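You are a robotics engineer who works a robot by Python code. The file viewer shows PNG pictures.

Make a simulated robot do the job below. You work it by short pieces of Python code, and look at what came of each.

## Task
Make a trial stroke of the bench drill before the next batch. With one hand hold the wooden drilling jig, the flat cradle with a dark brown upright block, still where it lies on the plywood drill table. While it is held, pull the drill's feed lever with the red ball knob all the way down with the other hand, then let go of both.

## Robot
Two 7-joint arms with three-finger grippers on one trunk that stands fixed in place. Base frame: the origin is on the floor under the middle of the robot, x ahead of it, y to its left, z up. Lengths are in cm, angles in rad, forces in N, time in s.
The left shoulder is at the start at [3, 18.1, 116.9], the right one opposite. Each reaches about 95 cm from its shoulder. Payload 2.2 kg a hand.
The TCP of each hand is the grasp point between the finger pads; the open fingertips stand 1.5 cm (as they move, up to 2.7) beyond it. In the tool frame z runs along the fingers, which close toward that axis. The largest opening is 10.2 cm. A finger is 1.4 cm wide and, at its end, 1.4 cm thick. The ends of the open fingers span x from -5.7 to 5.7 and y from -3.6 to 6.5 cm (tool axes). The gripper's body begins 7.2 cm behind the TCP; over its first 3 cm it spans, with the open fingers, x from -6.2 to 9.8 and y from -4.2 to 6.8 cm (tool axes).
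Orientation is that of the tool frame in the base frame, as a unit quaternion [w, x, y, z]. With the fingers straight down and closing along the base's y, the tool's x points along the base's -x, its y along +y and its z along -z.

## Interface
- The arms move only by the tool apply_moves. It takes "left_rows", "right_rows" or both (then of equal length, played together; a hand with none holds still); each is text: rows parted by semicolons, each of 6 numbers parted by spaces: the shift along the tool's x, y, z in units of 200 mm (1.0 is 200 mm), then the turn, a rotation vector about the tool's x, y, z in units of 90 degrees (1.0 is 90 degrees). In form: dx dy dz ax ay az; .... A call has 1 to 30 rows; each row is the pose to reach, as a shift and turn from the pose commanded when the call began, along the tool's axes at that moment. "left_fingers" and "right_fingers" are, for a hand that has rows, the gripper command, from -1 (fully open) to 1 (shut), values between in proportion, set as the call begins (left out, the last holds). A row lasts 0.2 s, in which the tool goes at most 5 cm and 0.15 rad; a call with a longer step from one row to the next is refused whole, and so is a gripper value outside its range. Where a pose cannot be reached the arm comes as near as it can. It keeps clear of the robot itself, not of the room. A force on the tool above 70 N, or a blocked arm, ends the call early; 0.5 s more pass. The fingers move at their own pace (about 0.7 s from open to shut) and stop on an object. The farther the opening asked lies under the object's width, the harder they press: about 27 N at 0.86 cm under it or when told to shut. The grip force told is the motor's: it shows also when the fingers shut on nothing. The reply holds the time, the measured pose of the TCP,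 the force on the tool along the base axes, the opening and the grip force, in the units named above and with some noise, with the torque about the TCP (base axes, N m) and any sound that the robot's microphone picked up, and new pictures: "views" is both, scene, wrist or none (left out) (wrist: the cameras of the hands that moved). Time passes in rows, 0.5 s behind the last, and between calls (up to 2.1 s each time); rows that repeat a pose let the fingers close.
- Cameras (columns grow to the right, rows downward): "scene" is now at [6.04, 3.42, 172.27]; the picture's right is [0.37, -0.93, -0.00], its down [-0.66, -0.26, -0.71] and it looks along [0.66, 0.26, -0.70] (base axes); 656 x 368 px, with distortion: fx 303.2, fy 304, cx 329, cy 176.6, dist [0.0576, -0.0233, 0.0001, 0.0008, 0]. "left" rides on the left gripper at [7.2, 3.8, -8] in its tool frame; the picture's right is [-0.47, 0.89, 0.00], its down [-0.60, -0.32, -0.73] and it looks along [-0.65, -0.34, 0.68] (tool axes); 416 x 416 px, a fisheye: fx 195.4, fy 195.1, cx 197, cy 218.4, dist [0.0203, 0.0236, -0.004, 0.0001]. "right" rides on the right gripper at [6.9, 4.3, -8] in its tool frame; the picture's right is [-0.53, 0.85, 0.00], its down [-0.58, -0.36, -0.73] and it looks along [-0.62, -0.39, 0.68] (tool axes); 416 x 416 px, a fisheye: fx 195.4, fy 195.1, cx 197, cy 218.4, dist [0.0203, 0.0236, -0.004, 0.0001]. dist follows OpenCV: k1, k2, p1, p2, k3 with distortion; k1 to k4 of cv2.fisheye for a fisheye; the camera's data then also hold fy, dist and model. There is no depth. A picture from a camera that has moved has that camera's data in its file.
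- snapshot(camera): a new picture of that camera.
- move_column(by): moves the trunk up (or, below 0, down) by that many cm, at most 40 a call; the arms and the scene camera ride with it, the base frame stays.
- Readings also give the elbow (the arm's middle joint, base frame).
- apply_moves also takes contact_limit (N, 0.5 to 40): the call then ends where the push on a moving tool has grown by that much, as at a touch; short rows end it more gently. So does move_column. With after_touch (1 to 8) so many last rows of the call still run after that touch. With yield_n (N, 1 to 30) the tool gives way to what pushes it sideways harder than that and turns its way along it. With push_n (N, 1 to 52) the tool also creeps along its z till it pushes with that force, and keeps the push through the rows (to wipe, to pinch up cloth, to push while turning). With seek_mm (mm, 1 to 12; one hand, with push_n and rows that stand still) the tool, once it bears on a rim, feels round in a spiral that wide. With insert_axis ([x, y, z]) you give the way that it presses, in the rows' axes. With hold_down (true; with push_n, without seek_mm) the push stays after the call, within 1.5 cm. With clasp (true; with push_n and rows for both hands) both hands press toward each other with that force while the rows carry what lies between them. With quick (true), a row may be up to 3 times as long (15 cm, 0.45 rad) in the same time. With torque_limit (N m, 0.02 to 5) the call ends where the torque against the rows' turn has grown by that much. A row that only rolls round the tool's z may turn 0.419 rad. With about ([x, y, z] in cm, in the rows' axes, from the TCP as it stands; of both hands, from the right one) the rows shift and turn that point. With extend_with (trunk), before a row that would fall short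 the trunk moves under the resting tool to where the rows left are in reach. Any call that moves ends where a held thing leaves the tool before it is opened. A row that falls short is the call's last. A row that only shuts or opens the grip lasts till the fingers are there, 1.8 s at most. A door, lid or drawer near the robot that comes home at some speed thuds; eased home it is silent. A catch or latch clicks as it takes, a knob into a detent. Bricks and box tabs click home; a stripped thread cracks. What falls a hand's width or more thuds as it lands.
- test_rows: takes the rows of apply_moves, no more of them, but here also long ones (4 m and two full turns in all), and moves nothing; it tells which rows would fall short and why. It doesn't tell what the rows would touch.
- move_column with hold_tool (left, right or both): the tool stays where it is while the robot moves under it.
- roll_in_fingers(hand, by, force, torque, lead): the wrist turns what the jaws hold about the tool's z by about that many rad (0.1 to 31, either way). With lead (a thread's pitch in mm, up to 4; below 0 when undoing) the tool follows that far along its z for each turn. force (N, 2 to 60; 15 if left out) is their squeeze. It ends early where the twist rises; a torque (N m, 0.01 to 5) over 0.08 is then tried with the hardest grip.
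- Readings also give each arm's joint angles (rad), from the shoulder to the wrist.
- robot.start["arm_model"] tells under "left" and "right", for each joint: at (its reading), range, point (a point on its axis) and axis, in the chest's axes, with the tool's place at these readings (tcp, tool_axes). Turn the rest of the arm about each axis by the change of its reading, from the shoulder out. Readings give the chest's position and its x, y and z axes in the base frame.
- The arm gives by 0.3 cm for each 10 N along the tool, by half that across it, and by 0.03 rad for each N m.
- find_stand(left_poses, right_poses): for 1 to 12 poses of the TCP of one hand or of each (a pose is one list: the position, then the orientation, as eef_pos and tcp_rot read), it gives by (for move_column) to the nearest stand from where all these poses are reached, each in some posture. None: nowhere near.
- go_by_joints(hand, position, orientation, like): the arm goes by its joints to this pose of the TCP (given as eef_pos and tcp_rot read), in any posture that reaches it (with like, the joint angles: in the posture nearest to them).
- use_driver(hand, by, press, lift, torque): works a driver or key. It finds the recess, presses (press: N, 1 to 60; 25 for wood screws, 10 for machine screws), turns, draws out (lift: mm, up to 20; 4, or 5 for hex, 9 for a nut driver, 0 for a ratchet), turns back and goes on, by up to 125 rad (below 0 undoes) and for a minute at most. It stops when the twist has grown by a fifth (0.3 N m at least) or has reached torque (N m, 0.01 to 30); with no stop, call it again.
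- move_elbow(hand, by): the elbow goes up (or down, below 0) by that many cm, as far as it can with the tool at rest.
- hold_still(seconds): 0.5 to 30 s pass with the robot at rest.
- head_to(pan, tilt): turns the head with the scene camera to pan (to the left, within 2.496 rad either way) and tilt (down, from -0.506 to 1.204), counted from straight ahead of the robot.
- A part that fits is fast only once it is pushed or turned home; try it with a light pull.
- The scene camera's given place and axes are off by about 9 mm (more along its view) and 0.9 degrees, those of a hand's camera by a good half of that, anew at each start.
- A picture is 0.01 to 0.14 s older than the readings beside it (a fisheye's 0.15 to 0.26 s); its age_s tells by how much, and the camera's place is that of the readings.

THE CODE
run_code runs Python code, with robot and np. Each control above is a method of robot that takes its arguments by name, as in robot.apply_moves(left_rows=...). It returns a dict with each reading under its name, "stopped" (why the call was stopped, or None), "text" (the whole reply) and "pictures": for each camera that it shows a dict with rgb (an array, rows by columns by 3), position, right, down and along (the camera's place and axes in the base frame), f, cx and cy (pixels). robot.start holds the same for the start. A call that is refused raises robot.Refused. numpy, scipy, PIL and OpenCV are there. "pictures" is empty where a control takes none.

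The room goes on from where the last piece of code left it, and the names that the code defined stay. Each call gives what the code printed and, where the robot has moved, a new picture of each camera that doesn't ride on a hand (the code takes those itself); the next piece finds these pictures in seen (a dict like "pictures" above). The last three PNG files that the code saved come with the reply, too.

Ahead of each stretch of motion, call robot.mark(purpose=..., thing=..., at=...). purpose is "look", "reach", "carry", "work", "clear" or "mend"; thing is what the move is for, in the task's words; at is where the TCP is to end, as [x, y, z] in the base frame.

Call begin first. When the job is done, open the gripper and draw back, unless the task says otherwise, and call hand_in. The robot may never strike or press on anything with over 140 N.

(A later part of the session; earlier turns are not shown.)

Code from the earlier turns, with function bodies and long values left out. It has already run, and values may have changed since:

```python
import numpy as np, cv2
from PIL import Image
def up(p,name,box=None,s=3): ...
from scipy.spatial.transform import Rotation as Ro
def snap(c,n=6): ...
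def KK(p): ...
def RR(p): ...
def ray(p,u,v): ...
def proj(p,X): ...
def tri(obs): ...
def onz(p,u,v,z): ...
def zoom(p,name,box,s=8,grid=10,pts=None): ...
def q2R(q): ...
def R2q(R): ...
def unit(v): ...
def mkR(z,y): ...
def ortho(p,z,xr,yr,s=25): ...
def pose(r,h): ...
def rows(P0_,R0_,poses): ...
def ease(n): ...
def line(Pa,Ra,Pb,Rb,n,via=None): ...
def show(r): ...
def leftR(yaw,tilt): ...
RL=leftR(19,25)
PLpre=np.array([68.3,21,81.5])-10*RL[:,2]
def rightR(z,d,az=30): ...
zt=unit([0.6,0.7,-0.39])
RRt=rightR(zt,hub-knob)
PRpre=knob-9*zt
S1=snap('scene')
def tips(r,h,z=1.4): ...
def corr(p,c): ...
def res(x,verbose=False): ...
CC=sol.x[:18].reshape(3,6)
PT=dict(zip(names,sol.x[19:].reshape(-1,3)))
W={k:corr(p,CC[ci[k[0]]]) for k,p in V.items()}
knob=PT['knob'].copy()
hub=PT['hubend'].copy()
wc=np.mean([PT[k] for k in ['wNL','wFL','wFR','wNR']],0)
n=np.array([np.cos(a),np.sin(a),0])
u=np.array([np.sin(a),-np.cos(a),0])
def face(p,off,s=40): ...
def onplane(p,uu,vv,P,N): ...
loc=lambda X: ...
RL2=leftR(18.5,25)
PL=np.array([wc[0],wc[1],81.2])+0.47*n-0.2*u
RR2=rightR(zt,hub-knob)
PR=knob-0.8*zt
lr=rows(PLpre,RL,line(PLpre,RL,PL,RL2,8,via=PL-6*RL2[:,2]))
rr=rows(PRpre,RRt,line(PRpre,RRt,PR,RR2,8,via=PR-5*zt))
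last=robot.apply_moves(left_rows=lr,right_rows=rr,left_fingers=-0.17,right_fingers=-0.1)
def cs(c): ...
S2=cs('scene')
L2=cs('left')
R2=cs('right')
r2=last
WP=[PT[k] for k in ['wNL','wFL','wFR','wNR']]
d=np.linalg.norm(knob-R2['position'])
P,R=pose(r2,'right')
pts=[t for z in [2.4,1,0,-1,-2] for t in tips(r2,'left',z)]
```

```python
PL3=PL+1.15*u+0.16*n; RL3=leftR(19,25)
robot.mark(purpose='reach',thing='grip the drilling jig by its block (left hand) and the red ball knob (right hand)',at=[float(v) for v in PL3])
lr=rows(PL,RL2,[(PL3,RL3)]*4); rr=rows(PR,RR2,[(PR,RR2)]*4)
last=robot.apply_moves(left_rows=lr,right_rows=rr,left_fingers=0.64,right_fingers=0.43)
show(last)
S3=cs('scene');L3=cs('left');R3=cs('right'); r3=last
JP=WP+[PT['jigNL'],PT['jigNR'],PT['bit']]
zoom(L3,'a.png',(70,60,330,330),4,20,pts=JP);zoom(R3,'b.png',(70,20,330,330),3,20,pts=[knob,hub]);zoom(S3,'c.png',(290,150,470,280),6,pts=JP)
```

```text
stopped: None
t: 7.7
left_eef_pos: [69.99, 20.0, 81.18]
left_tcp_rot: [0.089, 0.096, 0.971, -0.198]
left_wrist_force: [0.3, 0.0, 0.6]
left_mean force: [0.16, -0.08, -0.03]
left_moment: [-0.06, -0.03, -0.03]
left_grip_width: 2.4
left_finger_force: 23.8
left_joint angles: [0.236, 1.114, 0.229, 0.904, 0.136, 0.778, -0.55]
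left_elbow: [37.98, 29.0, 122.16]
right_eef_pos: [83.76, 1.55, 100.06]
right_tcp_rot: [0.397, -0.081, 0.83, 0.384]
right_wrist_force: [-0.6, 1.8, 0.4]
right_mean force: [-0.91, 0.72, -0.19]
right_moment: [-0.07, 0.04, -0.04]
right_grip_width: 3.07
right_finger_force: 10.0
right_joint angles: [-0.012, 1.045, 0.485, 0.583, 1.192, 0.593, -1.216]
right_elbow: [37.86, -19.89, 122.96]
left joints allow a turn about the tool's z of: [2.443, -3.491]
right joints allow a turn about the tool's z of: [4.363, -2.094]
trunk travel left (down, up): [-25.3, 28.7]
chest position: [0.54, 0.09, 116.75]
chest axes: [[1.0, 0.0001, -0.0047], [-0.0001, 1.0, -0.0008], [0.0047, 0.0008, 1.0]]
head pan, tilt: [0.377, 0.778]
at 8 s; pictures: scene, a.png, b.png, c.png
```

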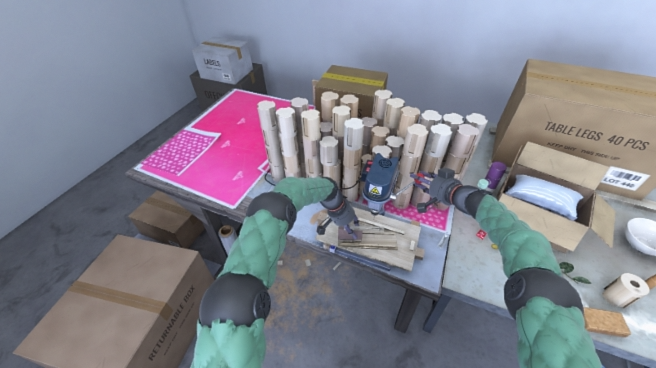

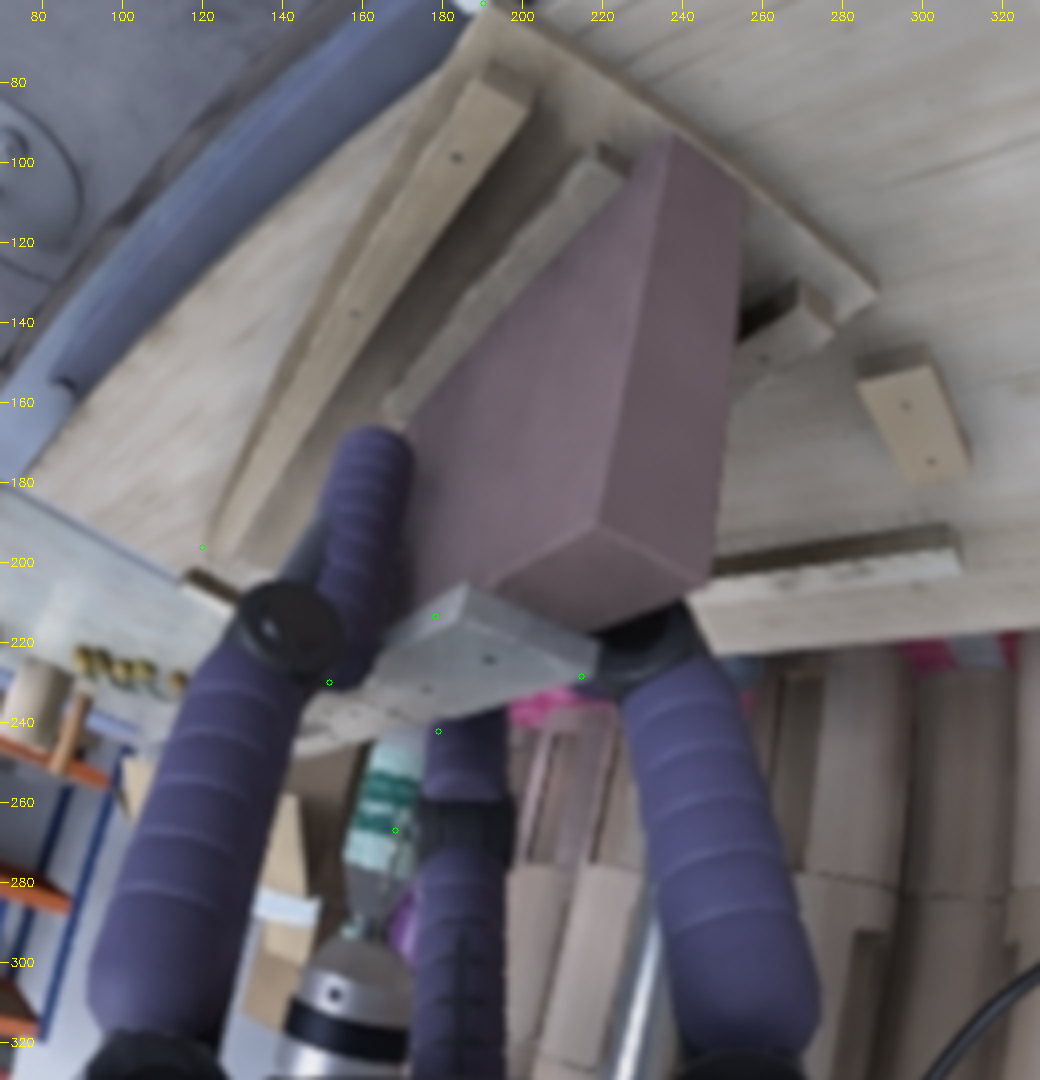

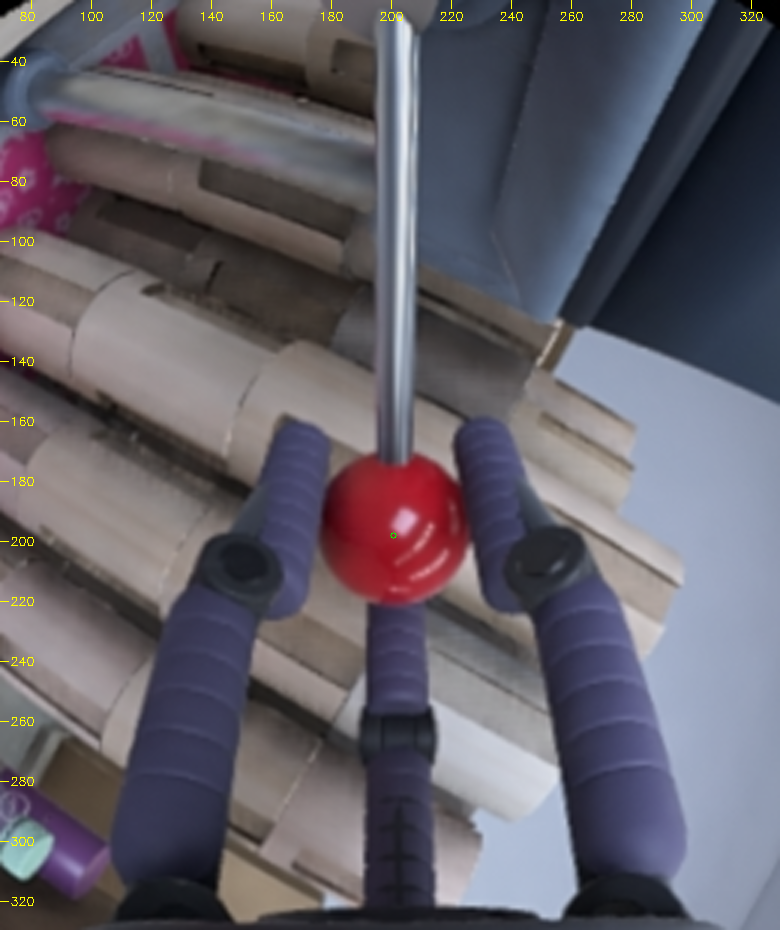

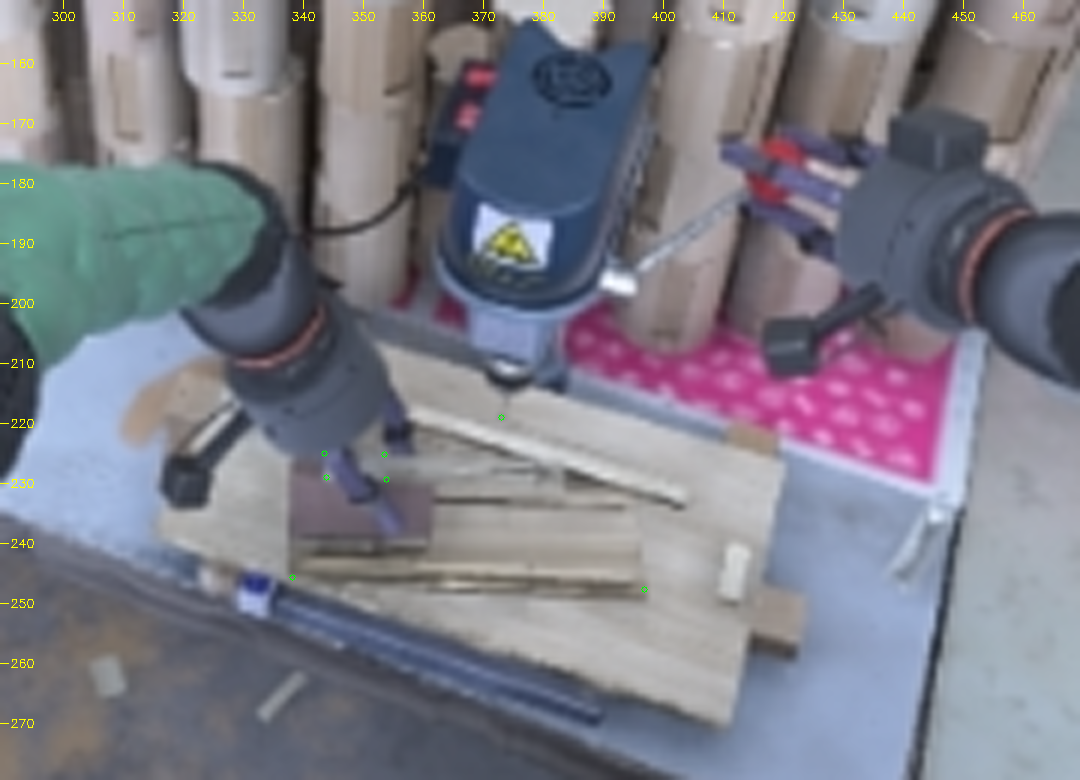

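```python
def lev(d):
    K=hub+Ro.from_rotvec([0,-np.radians(d),0]).apply(knob-hub)
    roll=0.7*d if d<100 else 70+0.35*(d-100)
    return K-0.8*zt, RR2@Ro.from_euler('z',-roll,degrees=True).as_matrix()
th0=np.degrees(np.arctan2(knob[2]-hub[2],knob[0]-hub[0]))
def state(r):
    P,R=pose(r,'right'); K=P+0.8*R[:,2]-hub; th=np.arctan2(K[2],K[0]); Fv=np.array(r.get('right_mean force',r['right_wrist_force']))
    print('turn',(np.degrees(th)%360-th0).round(1),'rad',np.hypot(K[0],K[2]).round(2),'y',(K[1]+hub[1]).round(2),'Ft',(Fv@[-np.sin(th),0,np.cos(th)]).round(1),'Fr',(Fv@[np.cos(th),0,np.sin(th)]).round(1),'Fy',Fv[1])
    return np.degrees(th)%360-th0
robot.mark(purpose='work',thing="drill's feed lever with the red ball knob",at=[float(v) for v in lev(45)[0]])
last=robot.apply_moves(right_rows=rows(*lev(0),[lev(d) for d in np.arange(3,46,3)]),contact_limit=12)
show(last); state(last)
def look():
    S=cs('scene');L=cs('left');R=cs('right')
    zoom(L,'a.png',(70,60,330,380),3,20,pts=JP);zoom(R,'b.png',(40,0,370,330),3,20,pts=[hub]);zoom(S,'c.png',(290,150,470,280),6,pts=JP)
    return S,L,R
S4,L4,R4=look(); r4=last
```

```text
stopped: None
t: 11.2
left_eef_pos: [70.01, 20.01, 81.17]
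left_tcp_rot: [0.089, 0.096, 0.971, -0.198]
left_wrist_force: [-0.3, -0.3, 0.5]
left_moment: [-0.06, -0.08, -0.04]
left_grip_width: 2.4
left_finger_force: 23.0
left_joint angles: [0.236, 1.114, 0.23, 0.906, 0.138, 0.778, -0.55]
left_elbow: [37.98, 29.0, 122.16]
right_eef_pos: [78.77, 1.74, 104.33]
right_tcp_rot: [0.487, -0.302, 0.777, 0.261]
right_wrist_force: [0.1, 2.4, -7.4]
right_moment: [-0.01, -0.03, -0.04]
right_grip_width: 3.07
right_finger_force: 10.4
right_joint angles: [-0.038, 0.679, 0.85, 0.621, 1.258, 0.555, -1.826]
right_elbow: [33.59, -21.37, 128.11]
right joints allow a turn about the tool's z of: [5.061, -1.396]
trunk travel left (down, up): [-25.3, 28.7]
chest position: [0.57, 0.09, 116.75]
chest axes: [[1.0, 0.0, -0.005], [0.0, 1.0, -0.0008], [0.005, 0.0008, 1.0]]
head pan, tilt: [0.377, 0.778]
turn 46.2 rad 8.47 y 2.3 Ft -2.2 Fr -7.1 Fy 2.4
at 11 s; pictures: scene, a.png, b.png, c.png
```

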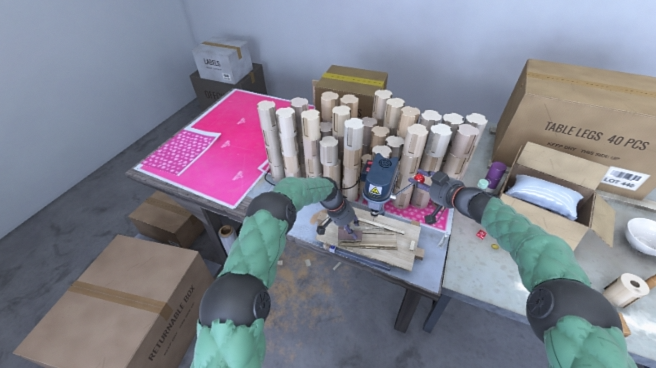

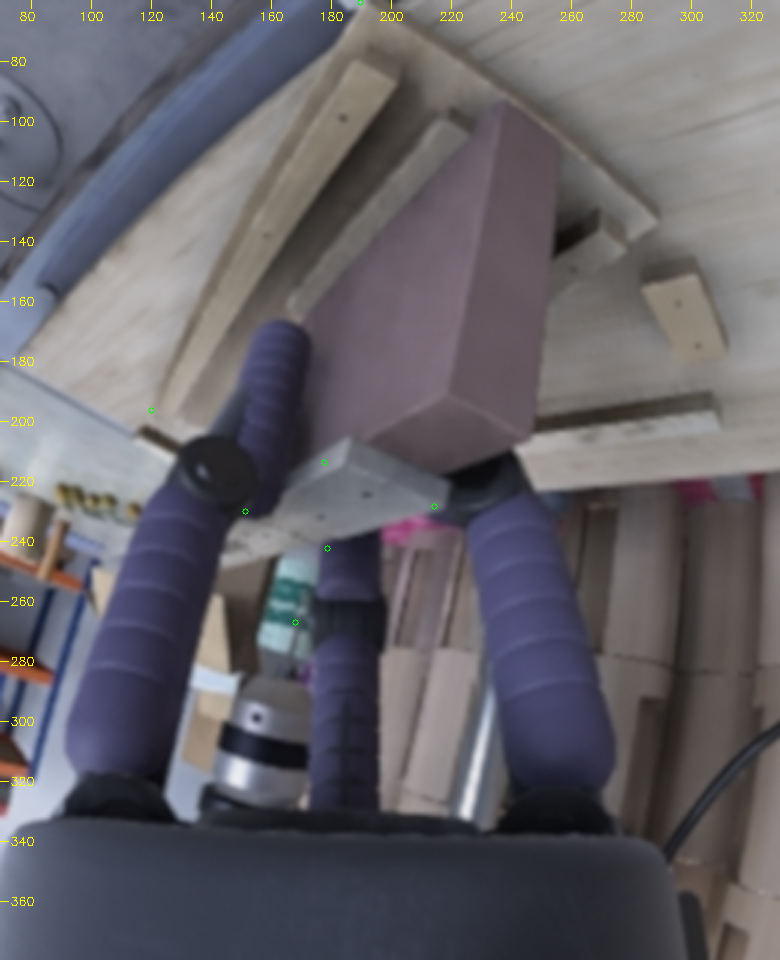

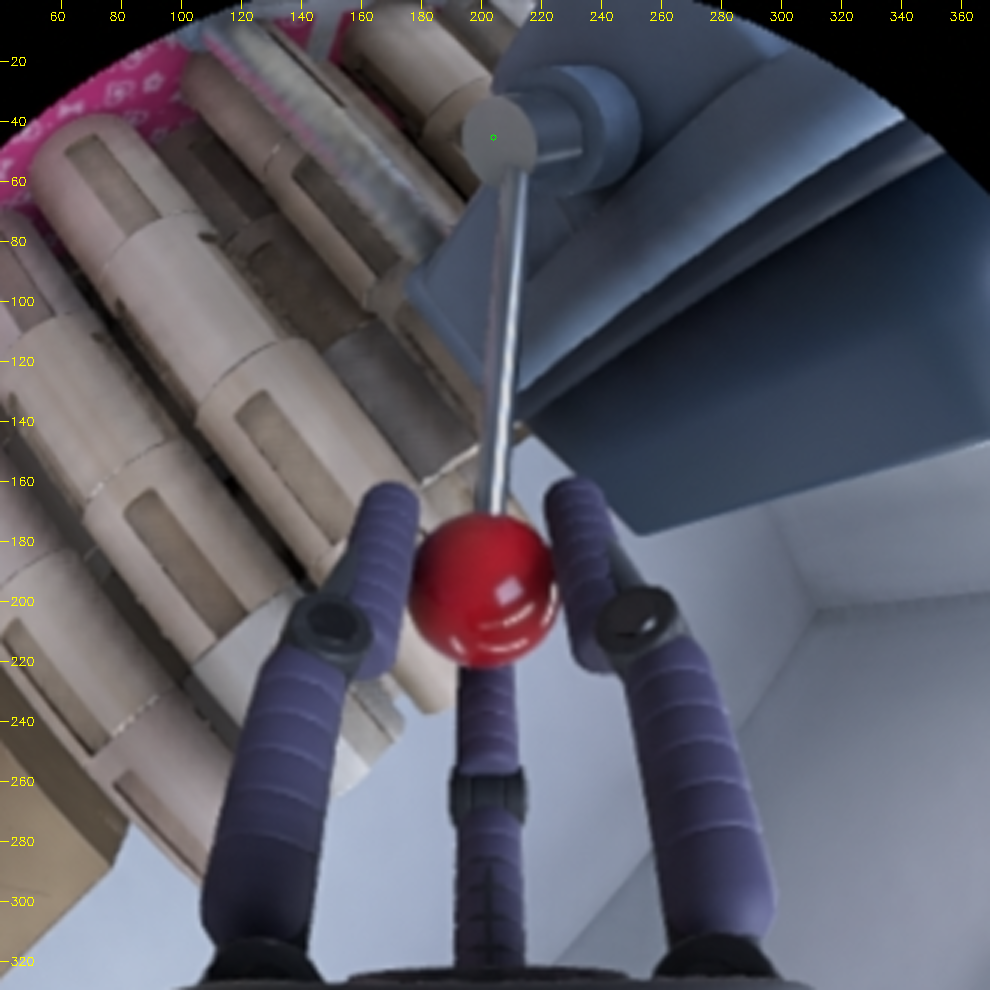

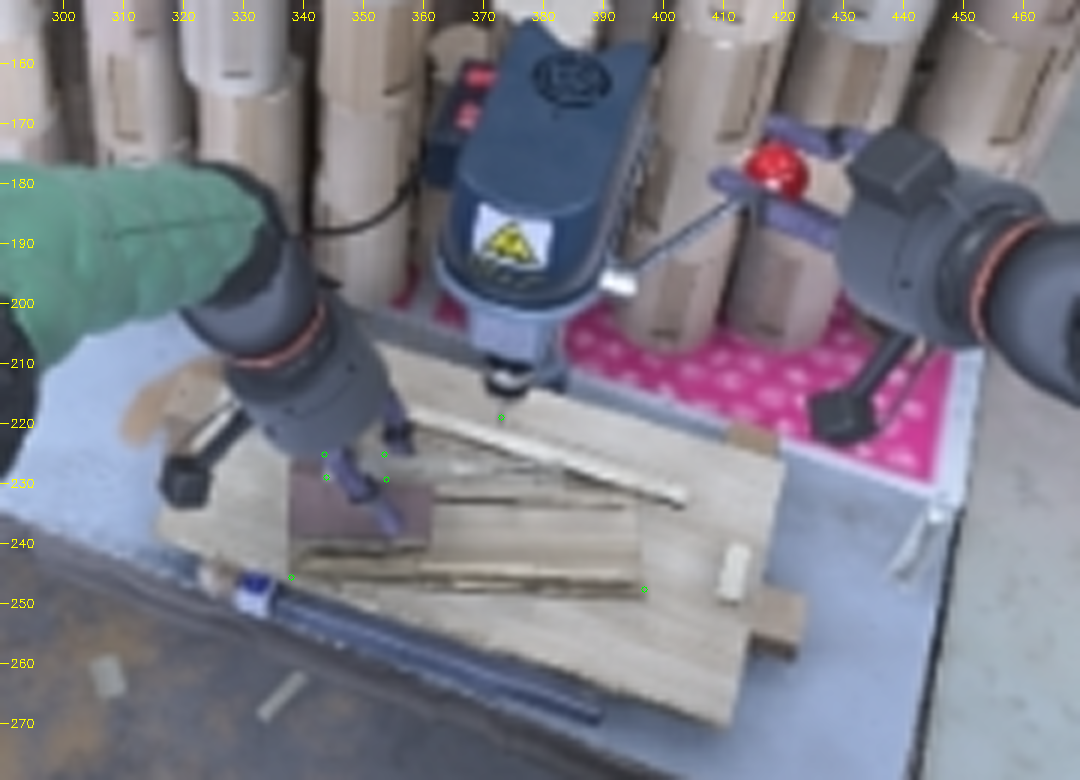

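```python
print(tri([(W['R1'],186.3,37.3),(R4,205.8,45.5),(W['S1'],395,197)]),hub)
for p,px in [(W['R1'],(186.3,37.3)),(R4,(205.8,45.5))]: print(onplane(p,*px,hub,np.array([0,1,0])))
def ballpos(p,uu,vv,rad):
    d=ray(p,uu,vv); ang=np.arccos(ray(p,uu-rad,vv)@ray(p,uu+rad,vv))/2; return p['position']+d*1.6/np.sin(ang)
print(ballpos(R4,201,196.3,25.7),ballpos(R2,199.5,194,25.9),ballpos(R3,201,195.7,25.7))
cmdR=lev(45)
hub2=hub+np.array([0.05,0,-0.1])
def lev2(d):
    th=np.radians(th0+d); K=np.array([hub2[0]+8.4*np.cos(th),2.17,hub2[2]+8.4*np.sin(th)])
    roll=31.5+0.55*(d-45) if d<100 else 61.75+0.2*(d-100)
    return K-0.8*zt, RR2@Ro.from_euler('z',-roll,degrees=True).as_matrix()
print(robot.test_rows(right_rows=rows(*cmdR,[lev2(d) for d in np.arange(50,196,5)]))['text'])
```

```text
(array([76.72,  7.77, 96.01]), [0.1, 0.09, 0.05]) [76.84175367  7.87931307 95.90175942]
[76.92669341  7.87931307 95.87629873]
[76.72739843  7.87931307 96.03019911]
[ 79.4130307    2.35380873 104.1071717 ] [84.34012852  2.17708    99.77549946] [84.21723641  2.22390922 99.72447579]
every row is in reach
at 11 s; pictures: scene
```

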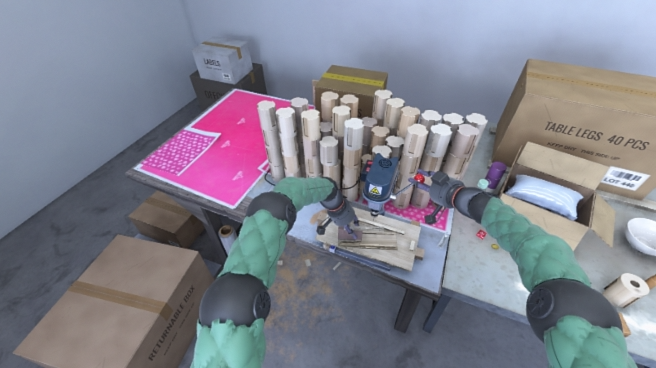

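```python
hub2=np.array([76.82,7.88,95.85])
robot.mark(purpose='work',thing="drill's feed lever with the red ball knob",at=[float(v) for v in lev2(165)[0]])
last=robot.apply_moves(right_rows=rows(*cmdR,[lev2(d) for d in np.arange(49,166,4)]),contact_limit=12)
show(last); state(last)
S5,L5,R5=look(); r5=last
```

```text
stopped: stopped in row 21 (right hand): the force on the tool changed by as much as was asked; the commanded pose now lies on the row's line, as far along as the tool got
t: 16.5
left_eef_pos: [70.02, 19.98, 81.17]
left_tcp_rot: [0.089, 0.096, 0.971, -0.198]
left_wrist_force: [-0.5, 0.1, -0.4]
left_moment: [-0.06, -0.08, -0.03]
left_grip_width: 2.4
left_finger_force: 23.7
left_joint angles: [0.236, 1.117, 0.227, 0.901, 0.138, 0.782, -0.55]
left_elbow: [37.99, 28.91, 122.17]
right_eef_pos: [69.71, 1.36, 101.96]
right_tcp_rot: [0.545, -0.52, 0.65, 0.102]
right_wrist_force: [3.2, -0.4, 0.1]
right_moment: [0.0, 0.07, -0.01]
right_grip_width: 3.08
right_finger_force: 10.4
right_joint angles: [-0.026, 0.267, 1.424, 0.553, 1.41, 0.543, -2.621]
right_elbow: [26.4, -21.82, 128.38]
right joints allow a turn about the tool's z of: [6.283, -0.524]
trunk travel left (down, up): [-25.3, 28.7]
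chest position: [0.49, 0.05, 116.75]
chest axes: [[1.0, 0.0, -0.0043], [0.0, 1.0, -0.0004], [0.0043, 0.0004, 1.0]]
head pan, tilt: [0.377, 0.778]
stopped in row 21 (right hand): the force on the tool changed by as much as was asked; the commanded pose now lies on the row's line, as far along as the tool got
turn 111.9 rad 8.79 y 1.92 Ft -2.2 Fr -2.4 Fy -0.4
at 17 s; pictures: scene, a.png, b.png, c.png
```

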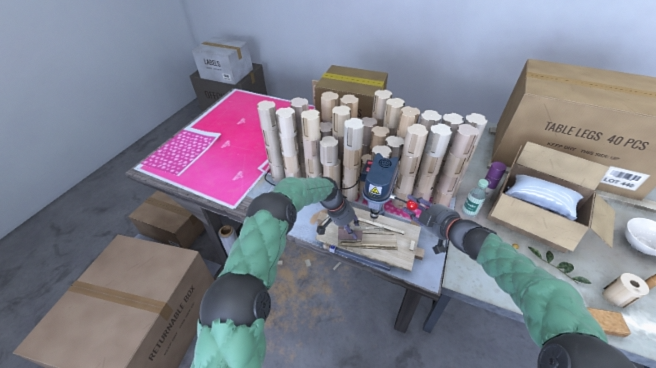

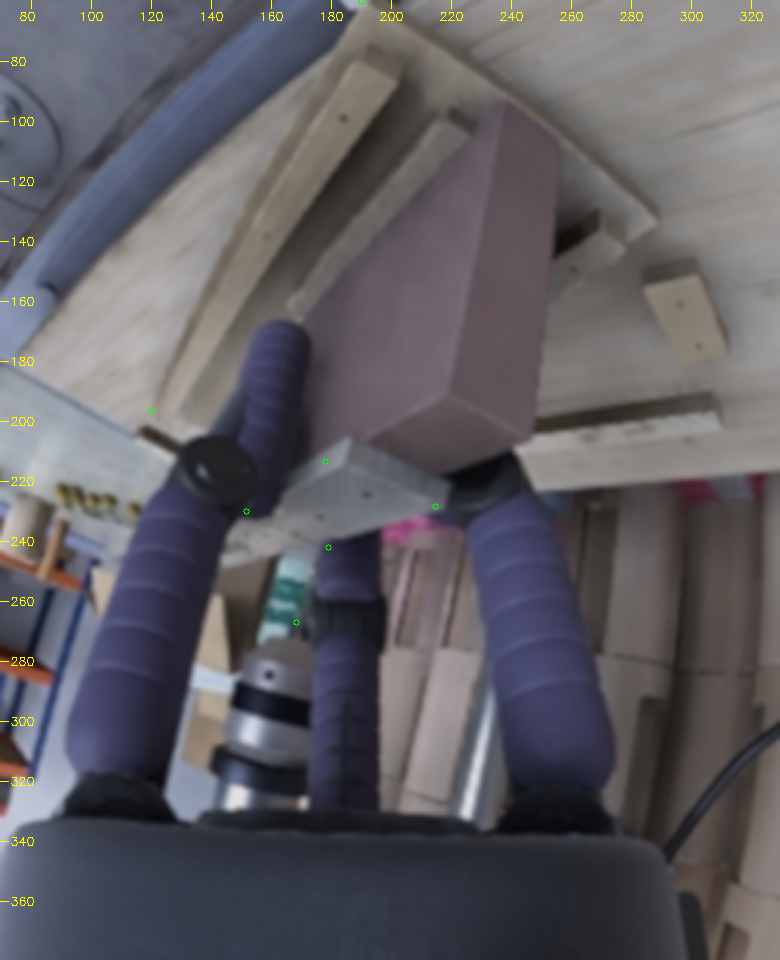

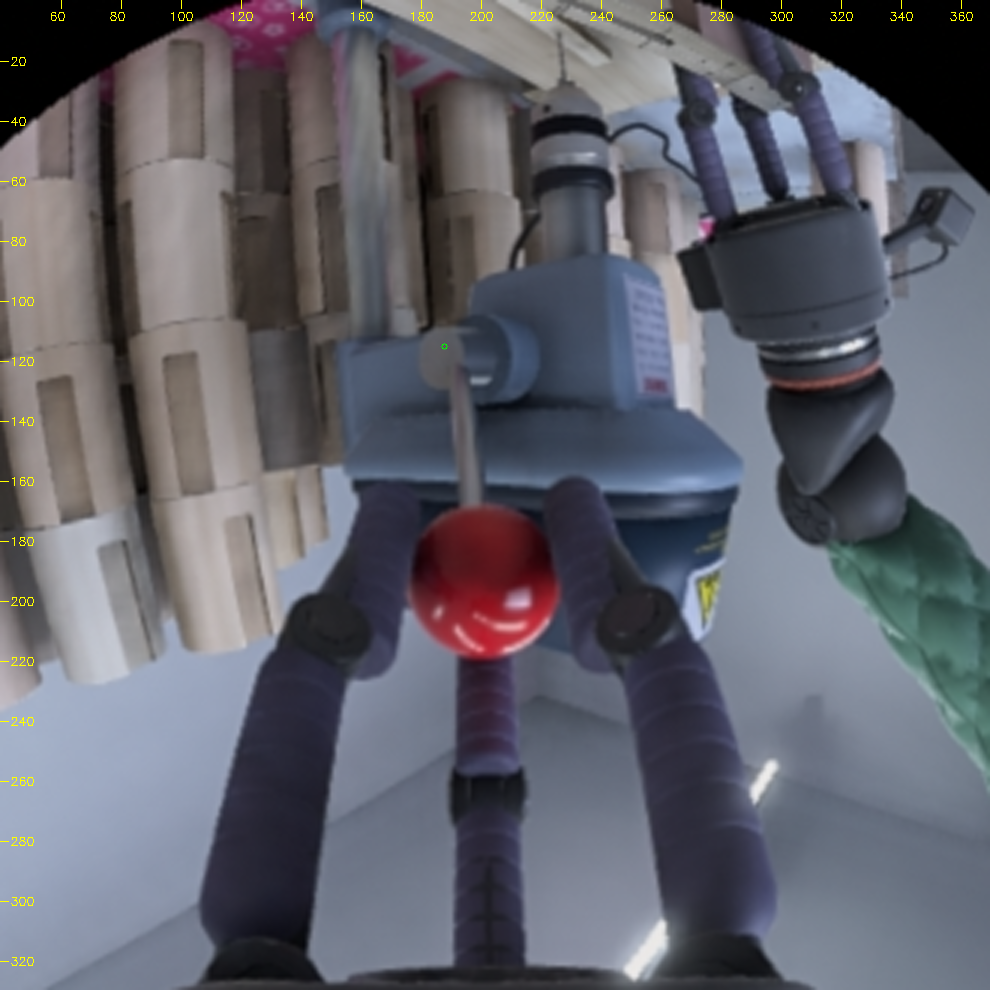

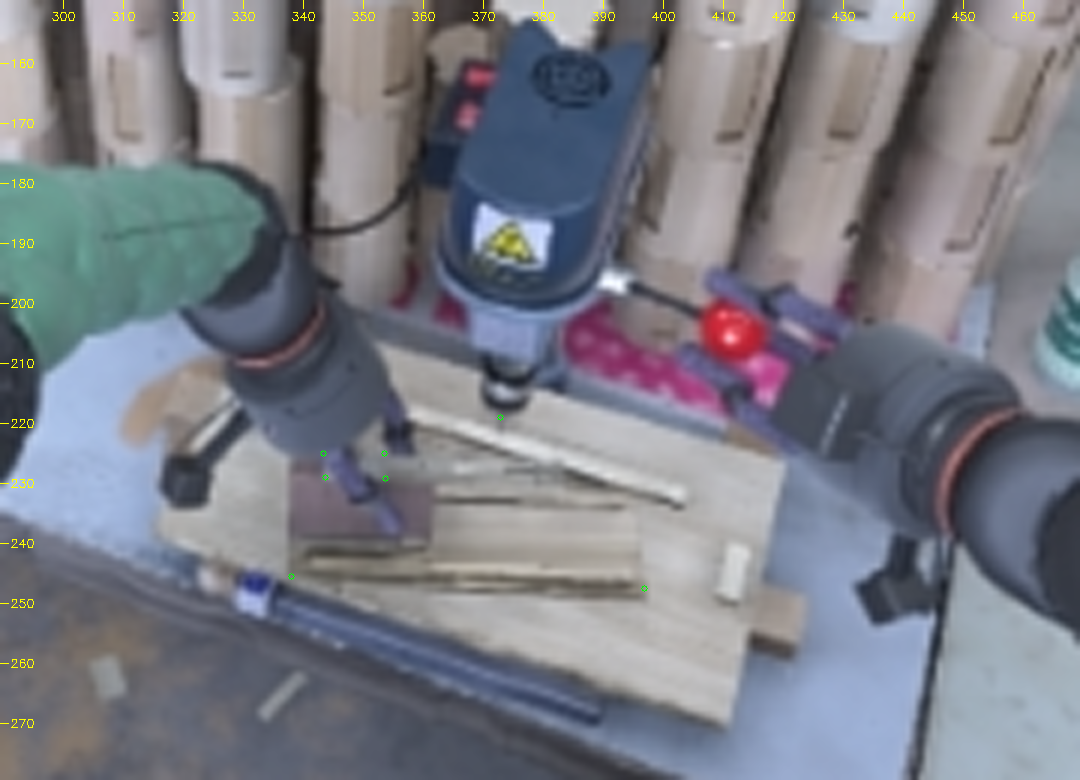

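```python
P5,Rr5=pose(r5,'right'); K5=ballpos(R5,201,193.3,25.5); print(K5,np.degrees(np.arctan2(K5[2]-hub2[2],K5[0]-hub2[0]))-th0,np.hypot(K5[2]-hub2[2],K5[0]-hub2[0]))
hb=onplane(R5,187.5,119,hub,np.array([0,1,0])); print(hb)
def rel(P,R,K,d,rollk=0.2,h=hub2):
    return P+(h+Ro.from_rotvec([0,-np.radians(d),0]).apply(K-h)-K), R@Ro.from_euler('z',-rollk*d,degrees=True).as_matrix()
robot.mark(purpose='work',thing="drill's feed lever with the red ball knob, on to its end stop",at=[float(v) for v in rel(P5,Rr5,K5,15)[0]])
last=robot.apply_moves(right_rows=rows(P5,Rr5,[rel(P5,Rr5,K5,d) for d in np.arange(1.5,45.1,1.5)]),contact_limit=15)
show(last); state(last)
S6,L6,R6=look(); r6=last
```

```text
[ 70.35141468   2.06026991 101.67713532] 110.72690467900527 8.70621054294477
[76.88776585  7.87931307 96.3128432 ]
stopped: stopped in row 19 (right hand): the force on the tool changed by as much as was asked; the commanded pose now lies on the row's line, as far along as the tool got
t: 20.7
left_eef_pos: [70.03, 19.98, 81.17]
left_tcp_rot: [0.089, 0.096, 0.971, -0.198]
left_wrist_force: [-0.3, 0.5, 0.0]
left_moment: [-0.04, -0.08, -0.03]
left_grip_width: 2.4
left_finger_force: 23.9
left_joint angles: [0.236, 1.117, 0.229, 0.901, 0.138, 0.78, -0.55]
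left_elbow: [37.99, 28.91, 122.17]
right_eef_pos: [68.35, 1.37, 99.78]
right_tcp_rot: [0.551, -0.547, 0.626, 0.075]
right_wrist_force: [5.0, -0.5, -0.2]
right_moment: [0.02, 0.09, -0.06]
right_grip_width: 3.08
right_finger_force: 10.4
right_joint angles: [-0.012, 0.239, 1.536, 0.494, 1.454, 0.55, -2.768]
right_elbow: [24.96, -21.4, 126.75]
right joints allow a turn about the tool's z of: [6.283, -0.349]
trunk travel left (down, up): [-25.3, 28.7]
chest position: [0.52, 0.05, 116.74]
chest axes: [[1.0, 0.0, -0.0045], [0.0, 1.0, -0.0005], [0.0045, 0.0005, 1.0]]
head pan, tilt: [0.377, 0.778]
heard: thud
stopped in row 19 (right hand): the force on the tool changed by as much as was asked; the commanded pose now lies on the row's line, as far along as the tool got
turn 128.7 rad 8.77 y 1.93 Ft -1.9 Fr -4.6 Fy -0.5
at 21 s; pictures: scene, a.png, b.png, c.png
```

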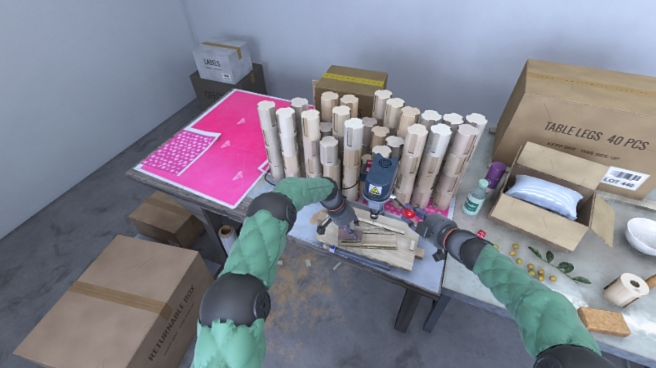

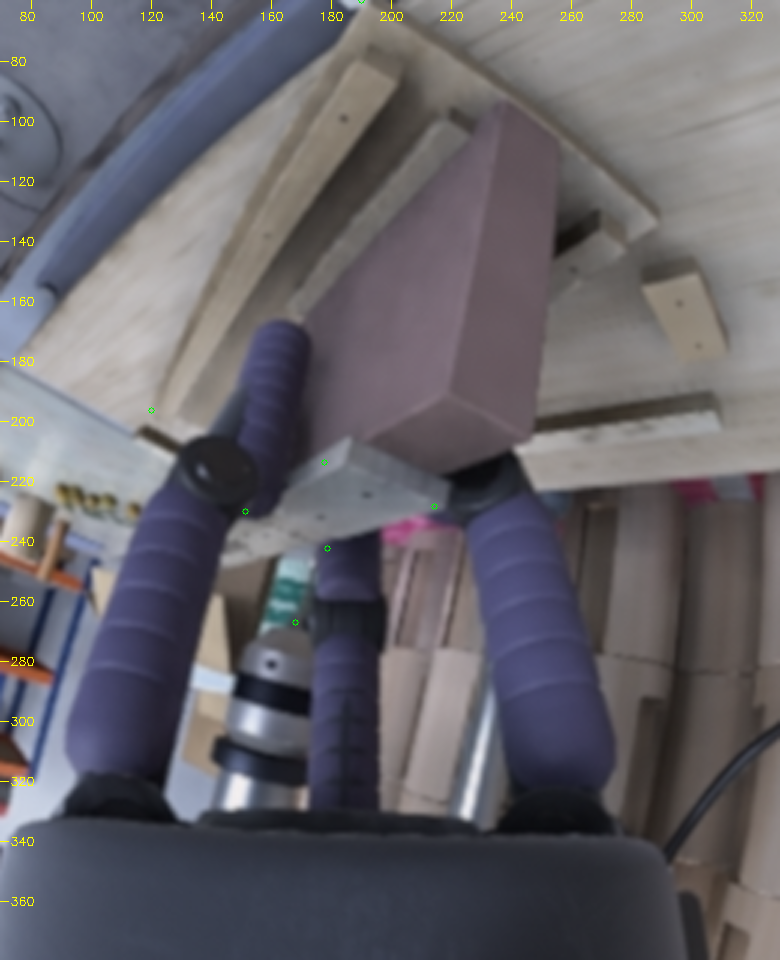

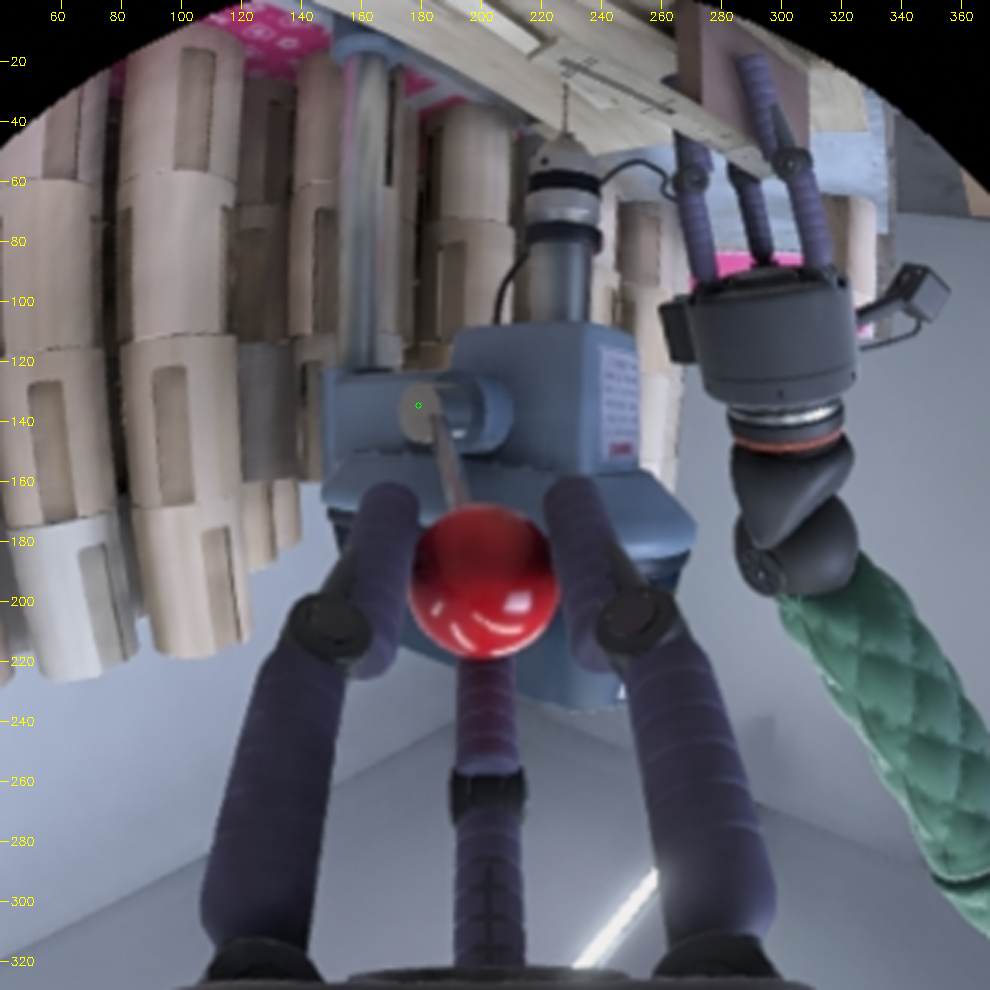

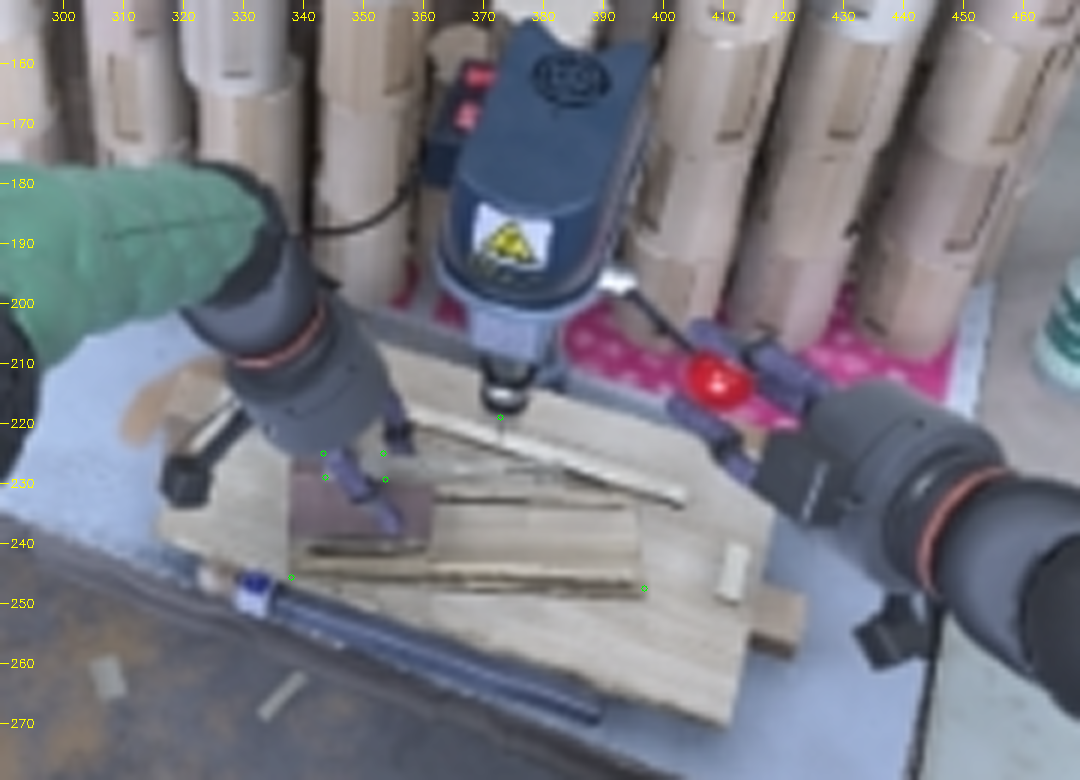

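```python
Image.fromarray(np.vstack([S1['rgb'],S6['rgb']])).resize((1312,1472),Image.BICUBIC).save('a.png')
K6=ballpos(R6,201,193,25.5); print(K6,np.degrees(np.arctan2(K6[2]-hub2[2],K6[0]-hub2[0]))-th0, onplane(R6,179.5,138,hub,np.array([0,1,0])))
print('bit',tri([(R6,228.5,27),(S6,373,224)]))
```

```text
[68.86110835  2.06490579 99.48386398] 128.20012329751836 [76.77918299  7.87931307 96.2719428 ]
bit (array([74.24, 13.13, 81.89]), [0.21, 0.21])
at 21 s; pictures: a.png
```

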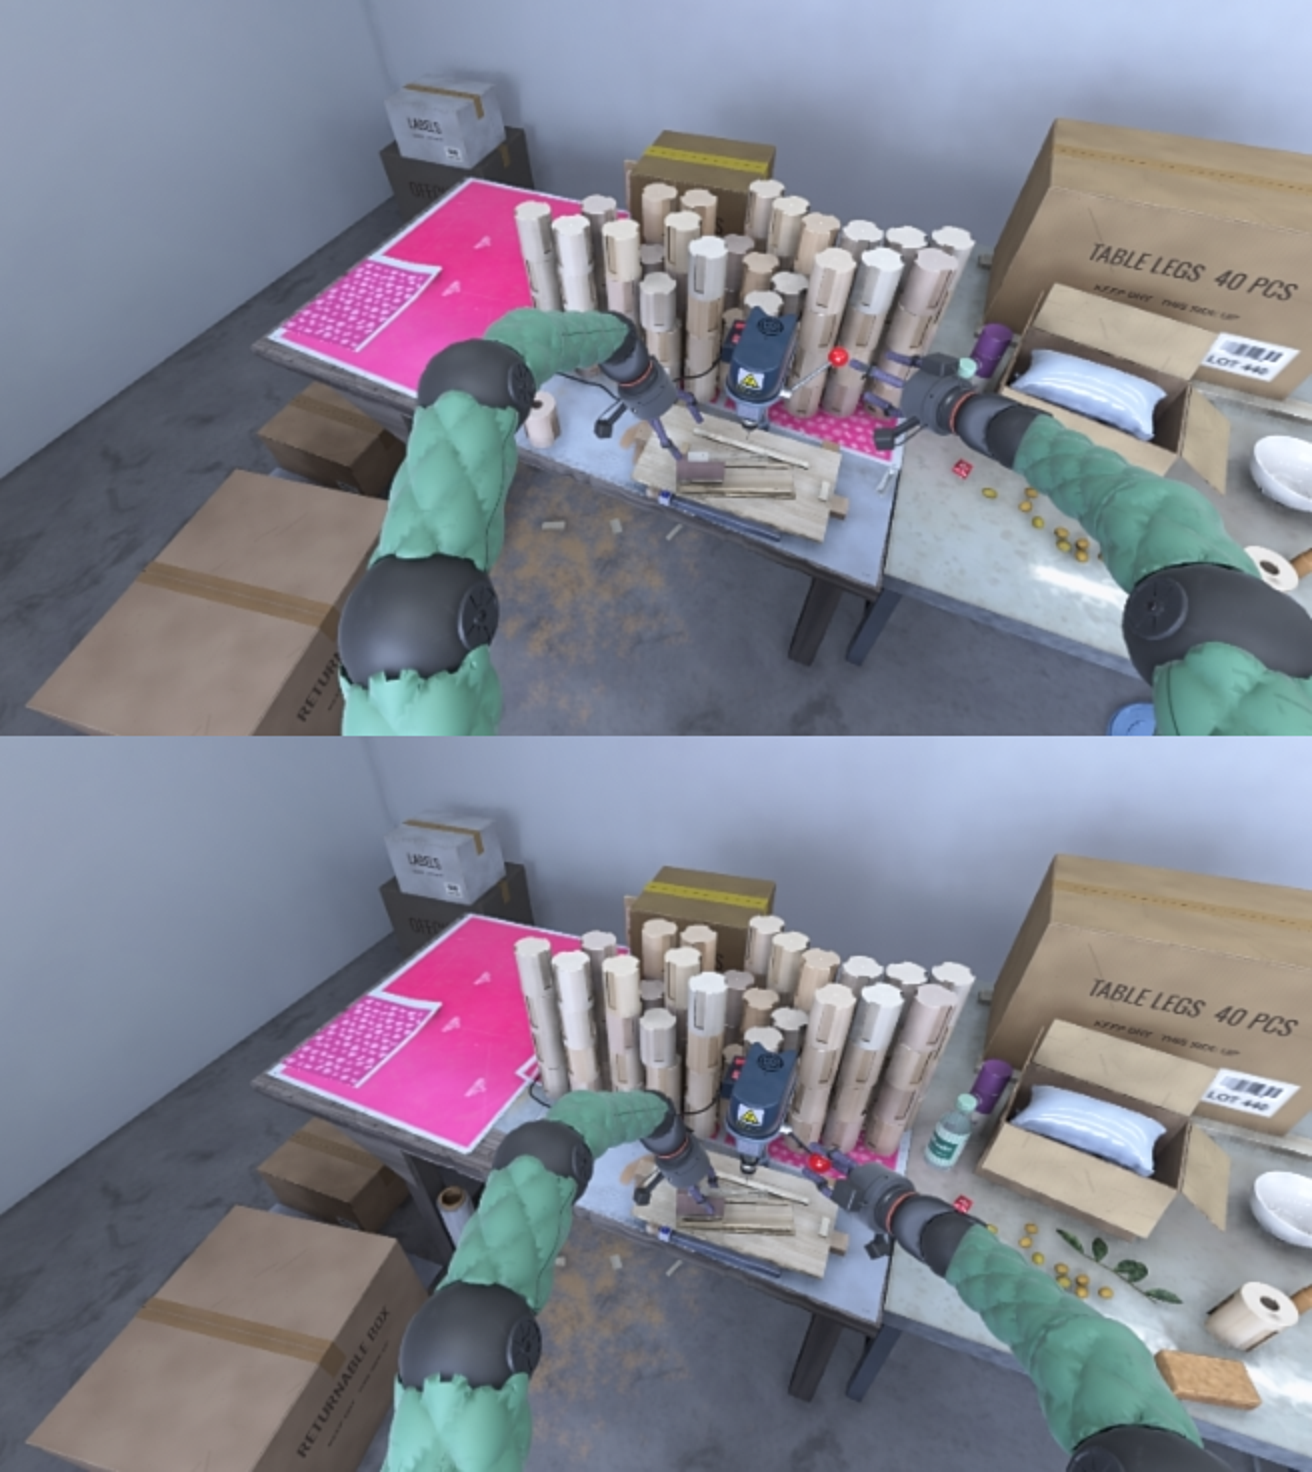

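```python
P6,Rr6=pose(r6,'right'); hub3=np.array([76.85,7.88,96.2])
tg=rel(P6,Rr6,K6,7,0,hub3)
robot.mark(purpose='work',thing="drill's feed lever, pressed home against its end stop",at=[float(v) for v in tg[0]])
last=robot.apply_moves(right_rows=rows(P6,Rr6,[rel(P6,Rr6,K6,d,0,hub3) for d in [1.5,3,4.3,5.4,6.3,7,7,7]]))
show(last); state(last)
S7,L7,R7=look(); r7=last
```

```text
stopped: None
t: 22.4
left_eef_pos: [69.99, 20.0, 81.17]
left_tcp_rot: [0.089, 0.095, 0.971, -0.198]
left_wrist_force: [-0.4, 0.7, 0.1]
left_mean force: [-0.36, 0.35, -0.33]
left_moment: [-0.1, -0.05, -0.03]
left_grip_width: 2.4
left_finger_force: 23.3
left_joint angles: [0.236, 1.117, 0.229, 0.901, 0.138, 0.78, -0.55]
left_elbow: [37.99, 28.91, 122.17]
right_eef_pos: [68.15, 1.27, 99.55]
right_tcp_rot: [0.553, -0.552, 0.62, 0.071]
right_wrist_force: [7.3, 2.1, 7.4]
right_mean force: [7.82, 0.73, 7.53]
right_moment: [0.07, -0.13, 0.0]
right_grip_width: 3.08
right_finger_force: 10.5
right_joint angles: [-0.009, 0.239, 1.553, 0.478, 1.464, 0.552, -2.796]
right_elbow: [24.67, -21.42, 126.7]
right joints allow a turn about the tool's z of: [6.283, -0.349]
trunk travel left (down, up): [-25.3, 28.7]
chest position: [0.45, 0.0, 116.52]
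chest axes: [[1.0, 0.0, -0.0042], [0.0, 1.0, -0.0006], [0.0042, 0.0006, 1.0]]
head pan, tilt: [0.377, 0.778]
turn 130.6 rad 8.86 y 1.83 Ft -9.9 Fr -4.4 Fy 0.73
at 22 s; pictures: scene, a.png, b.png, c.png
```

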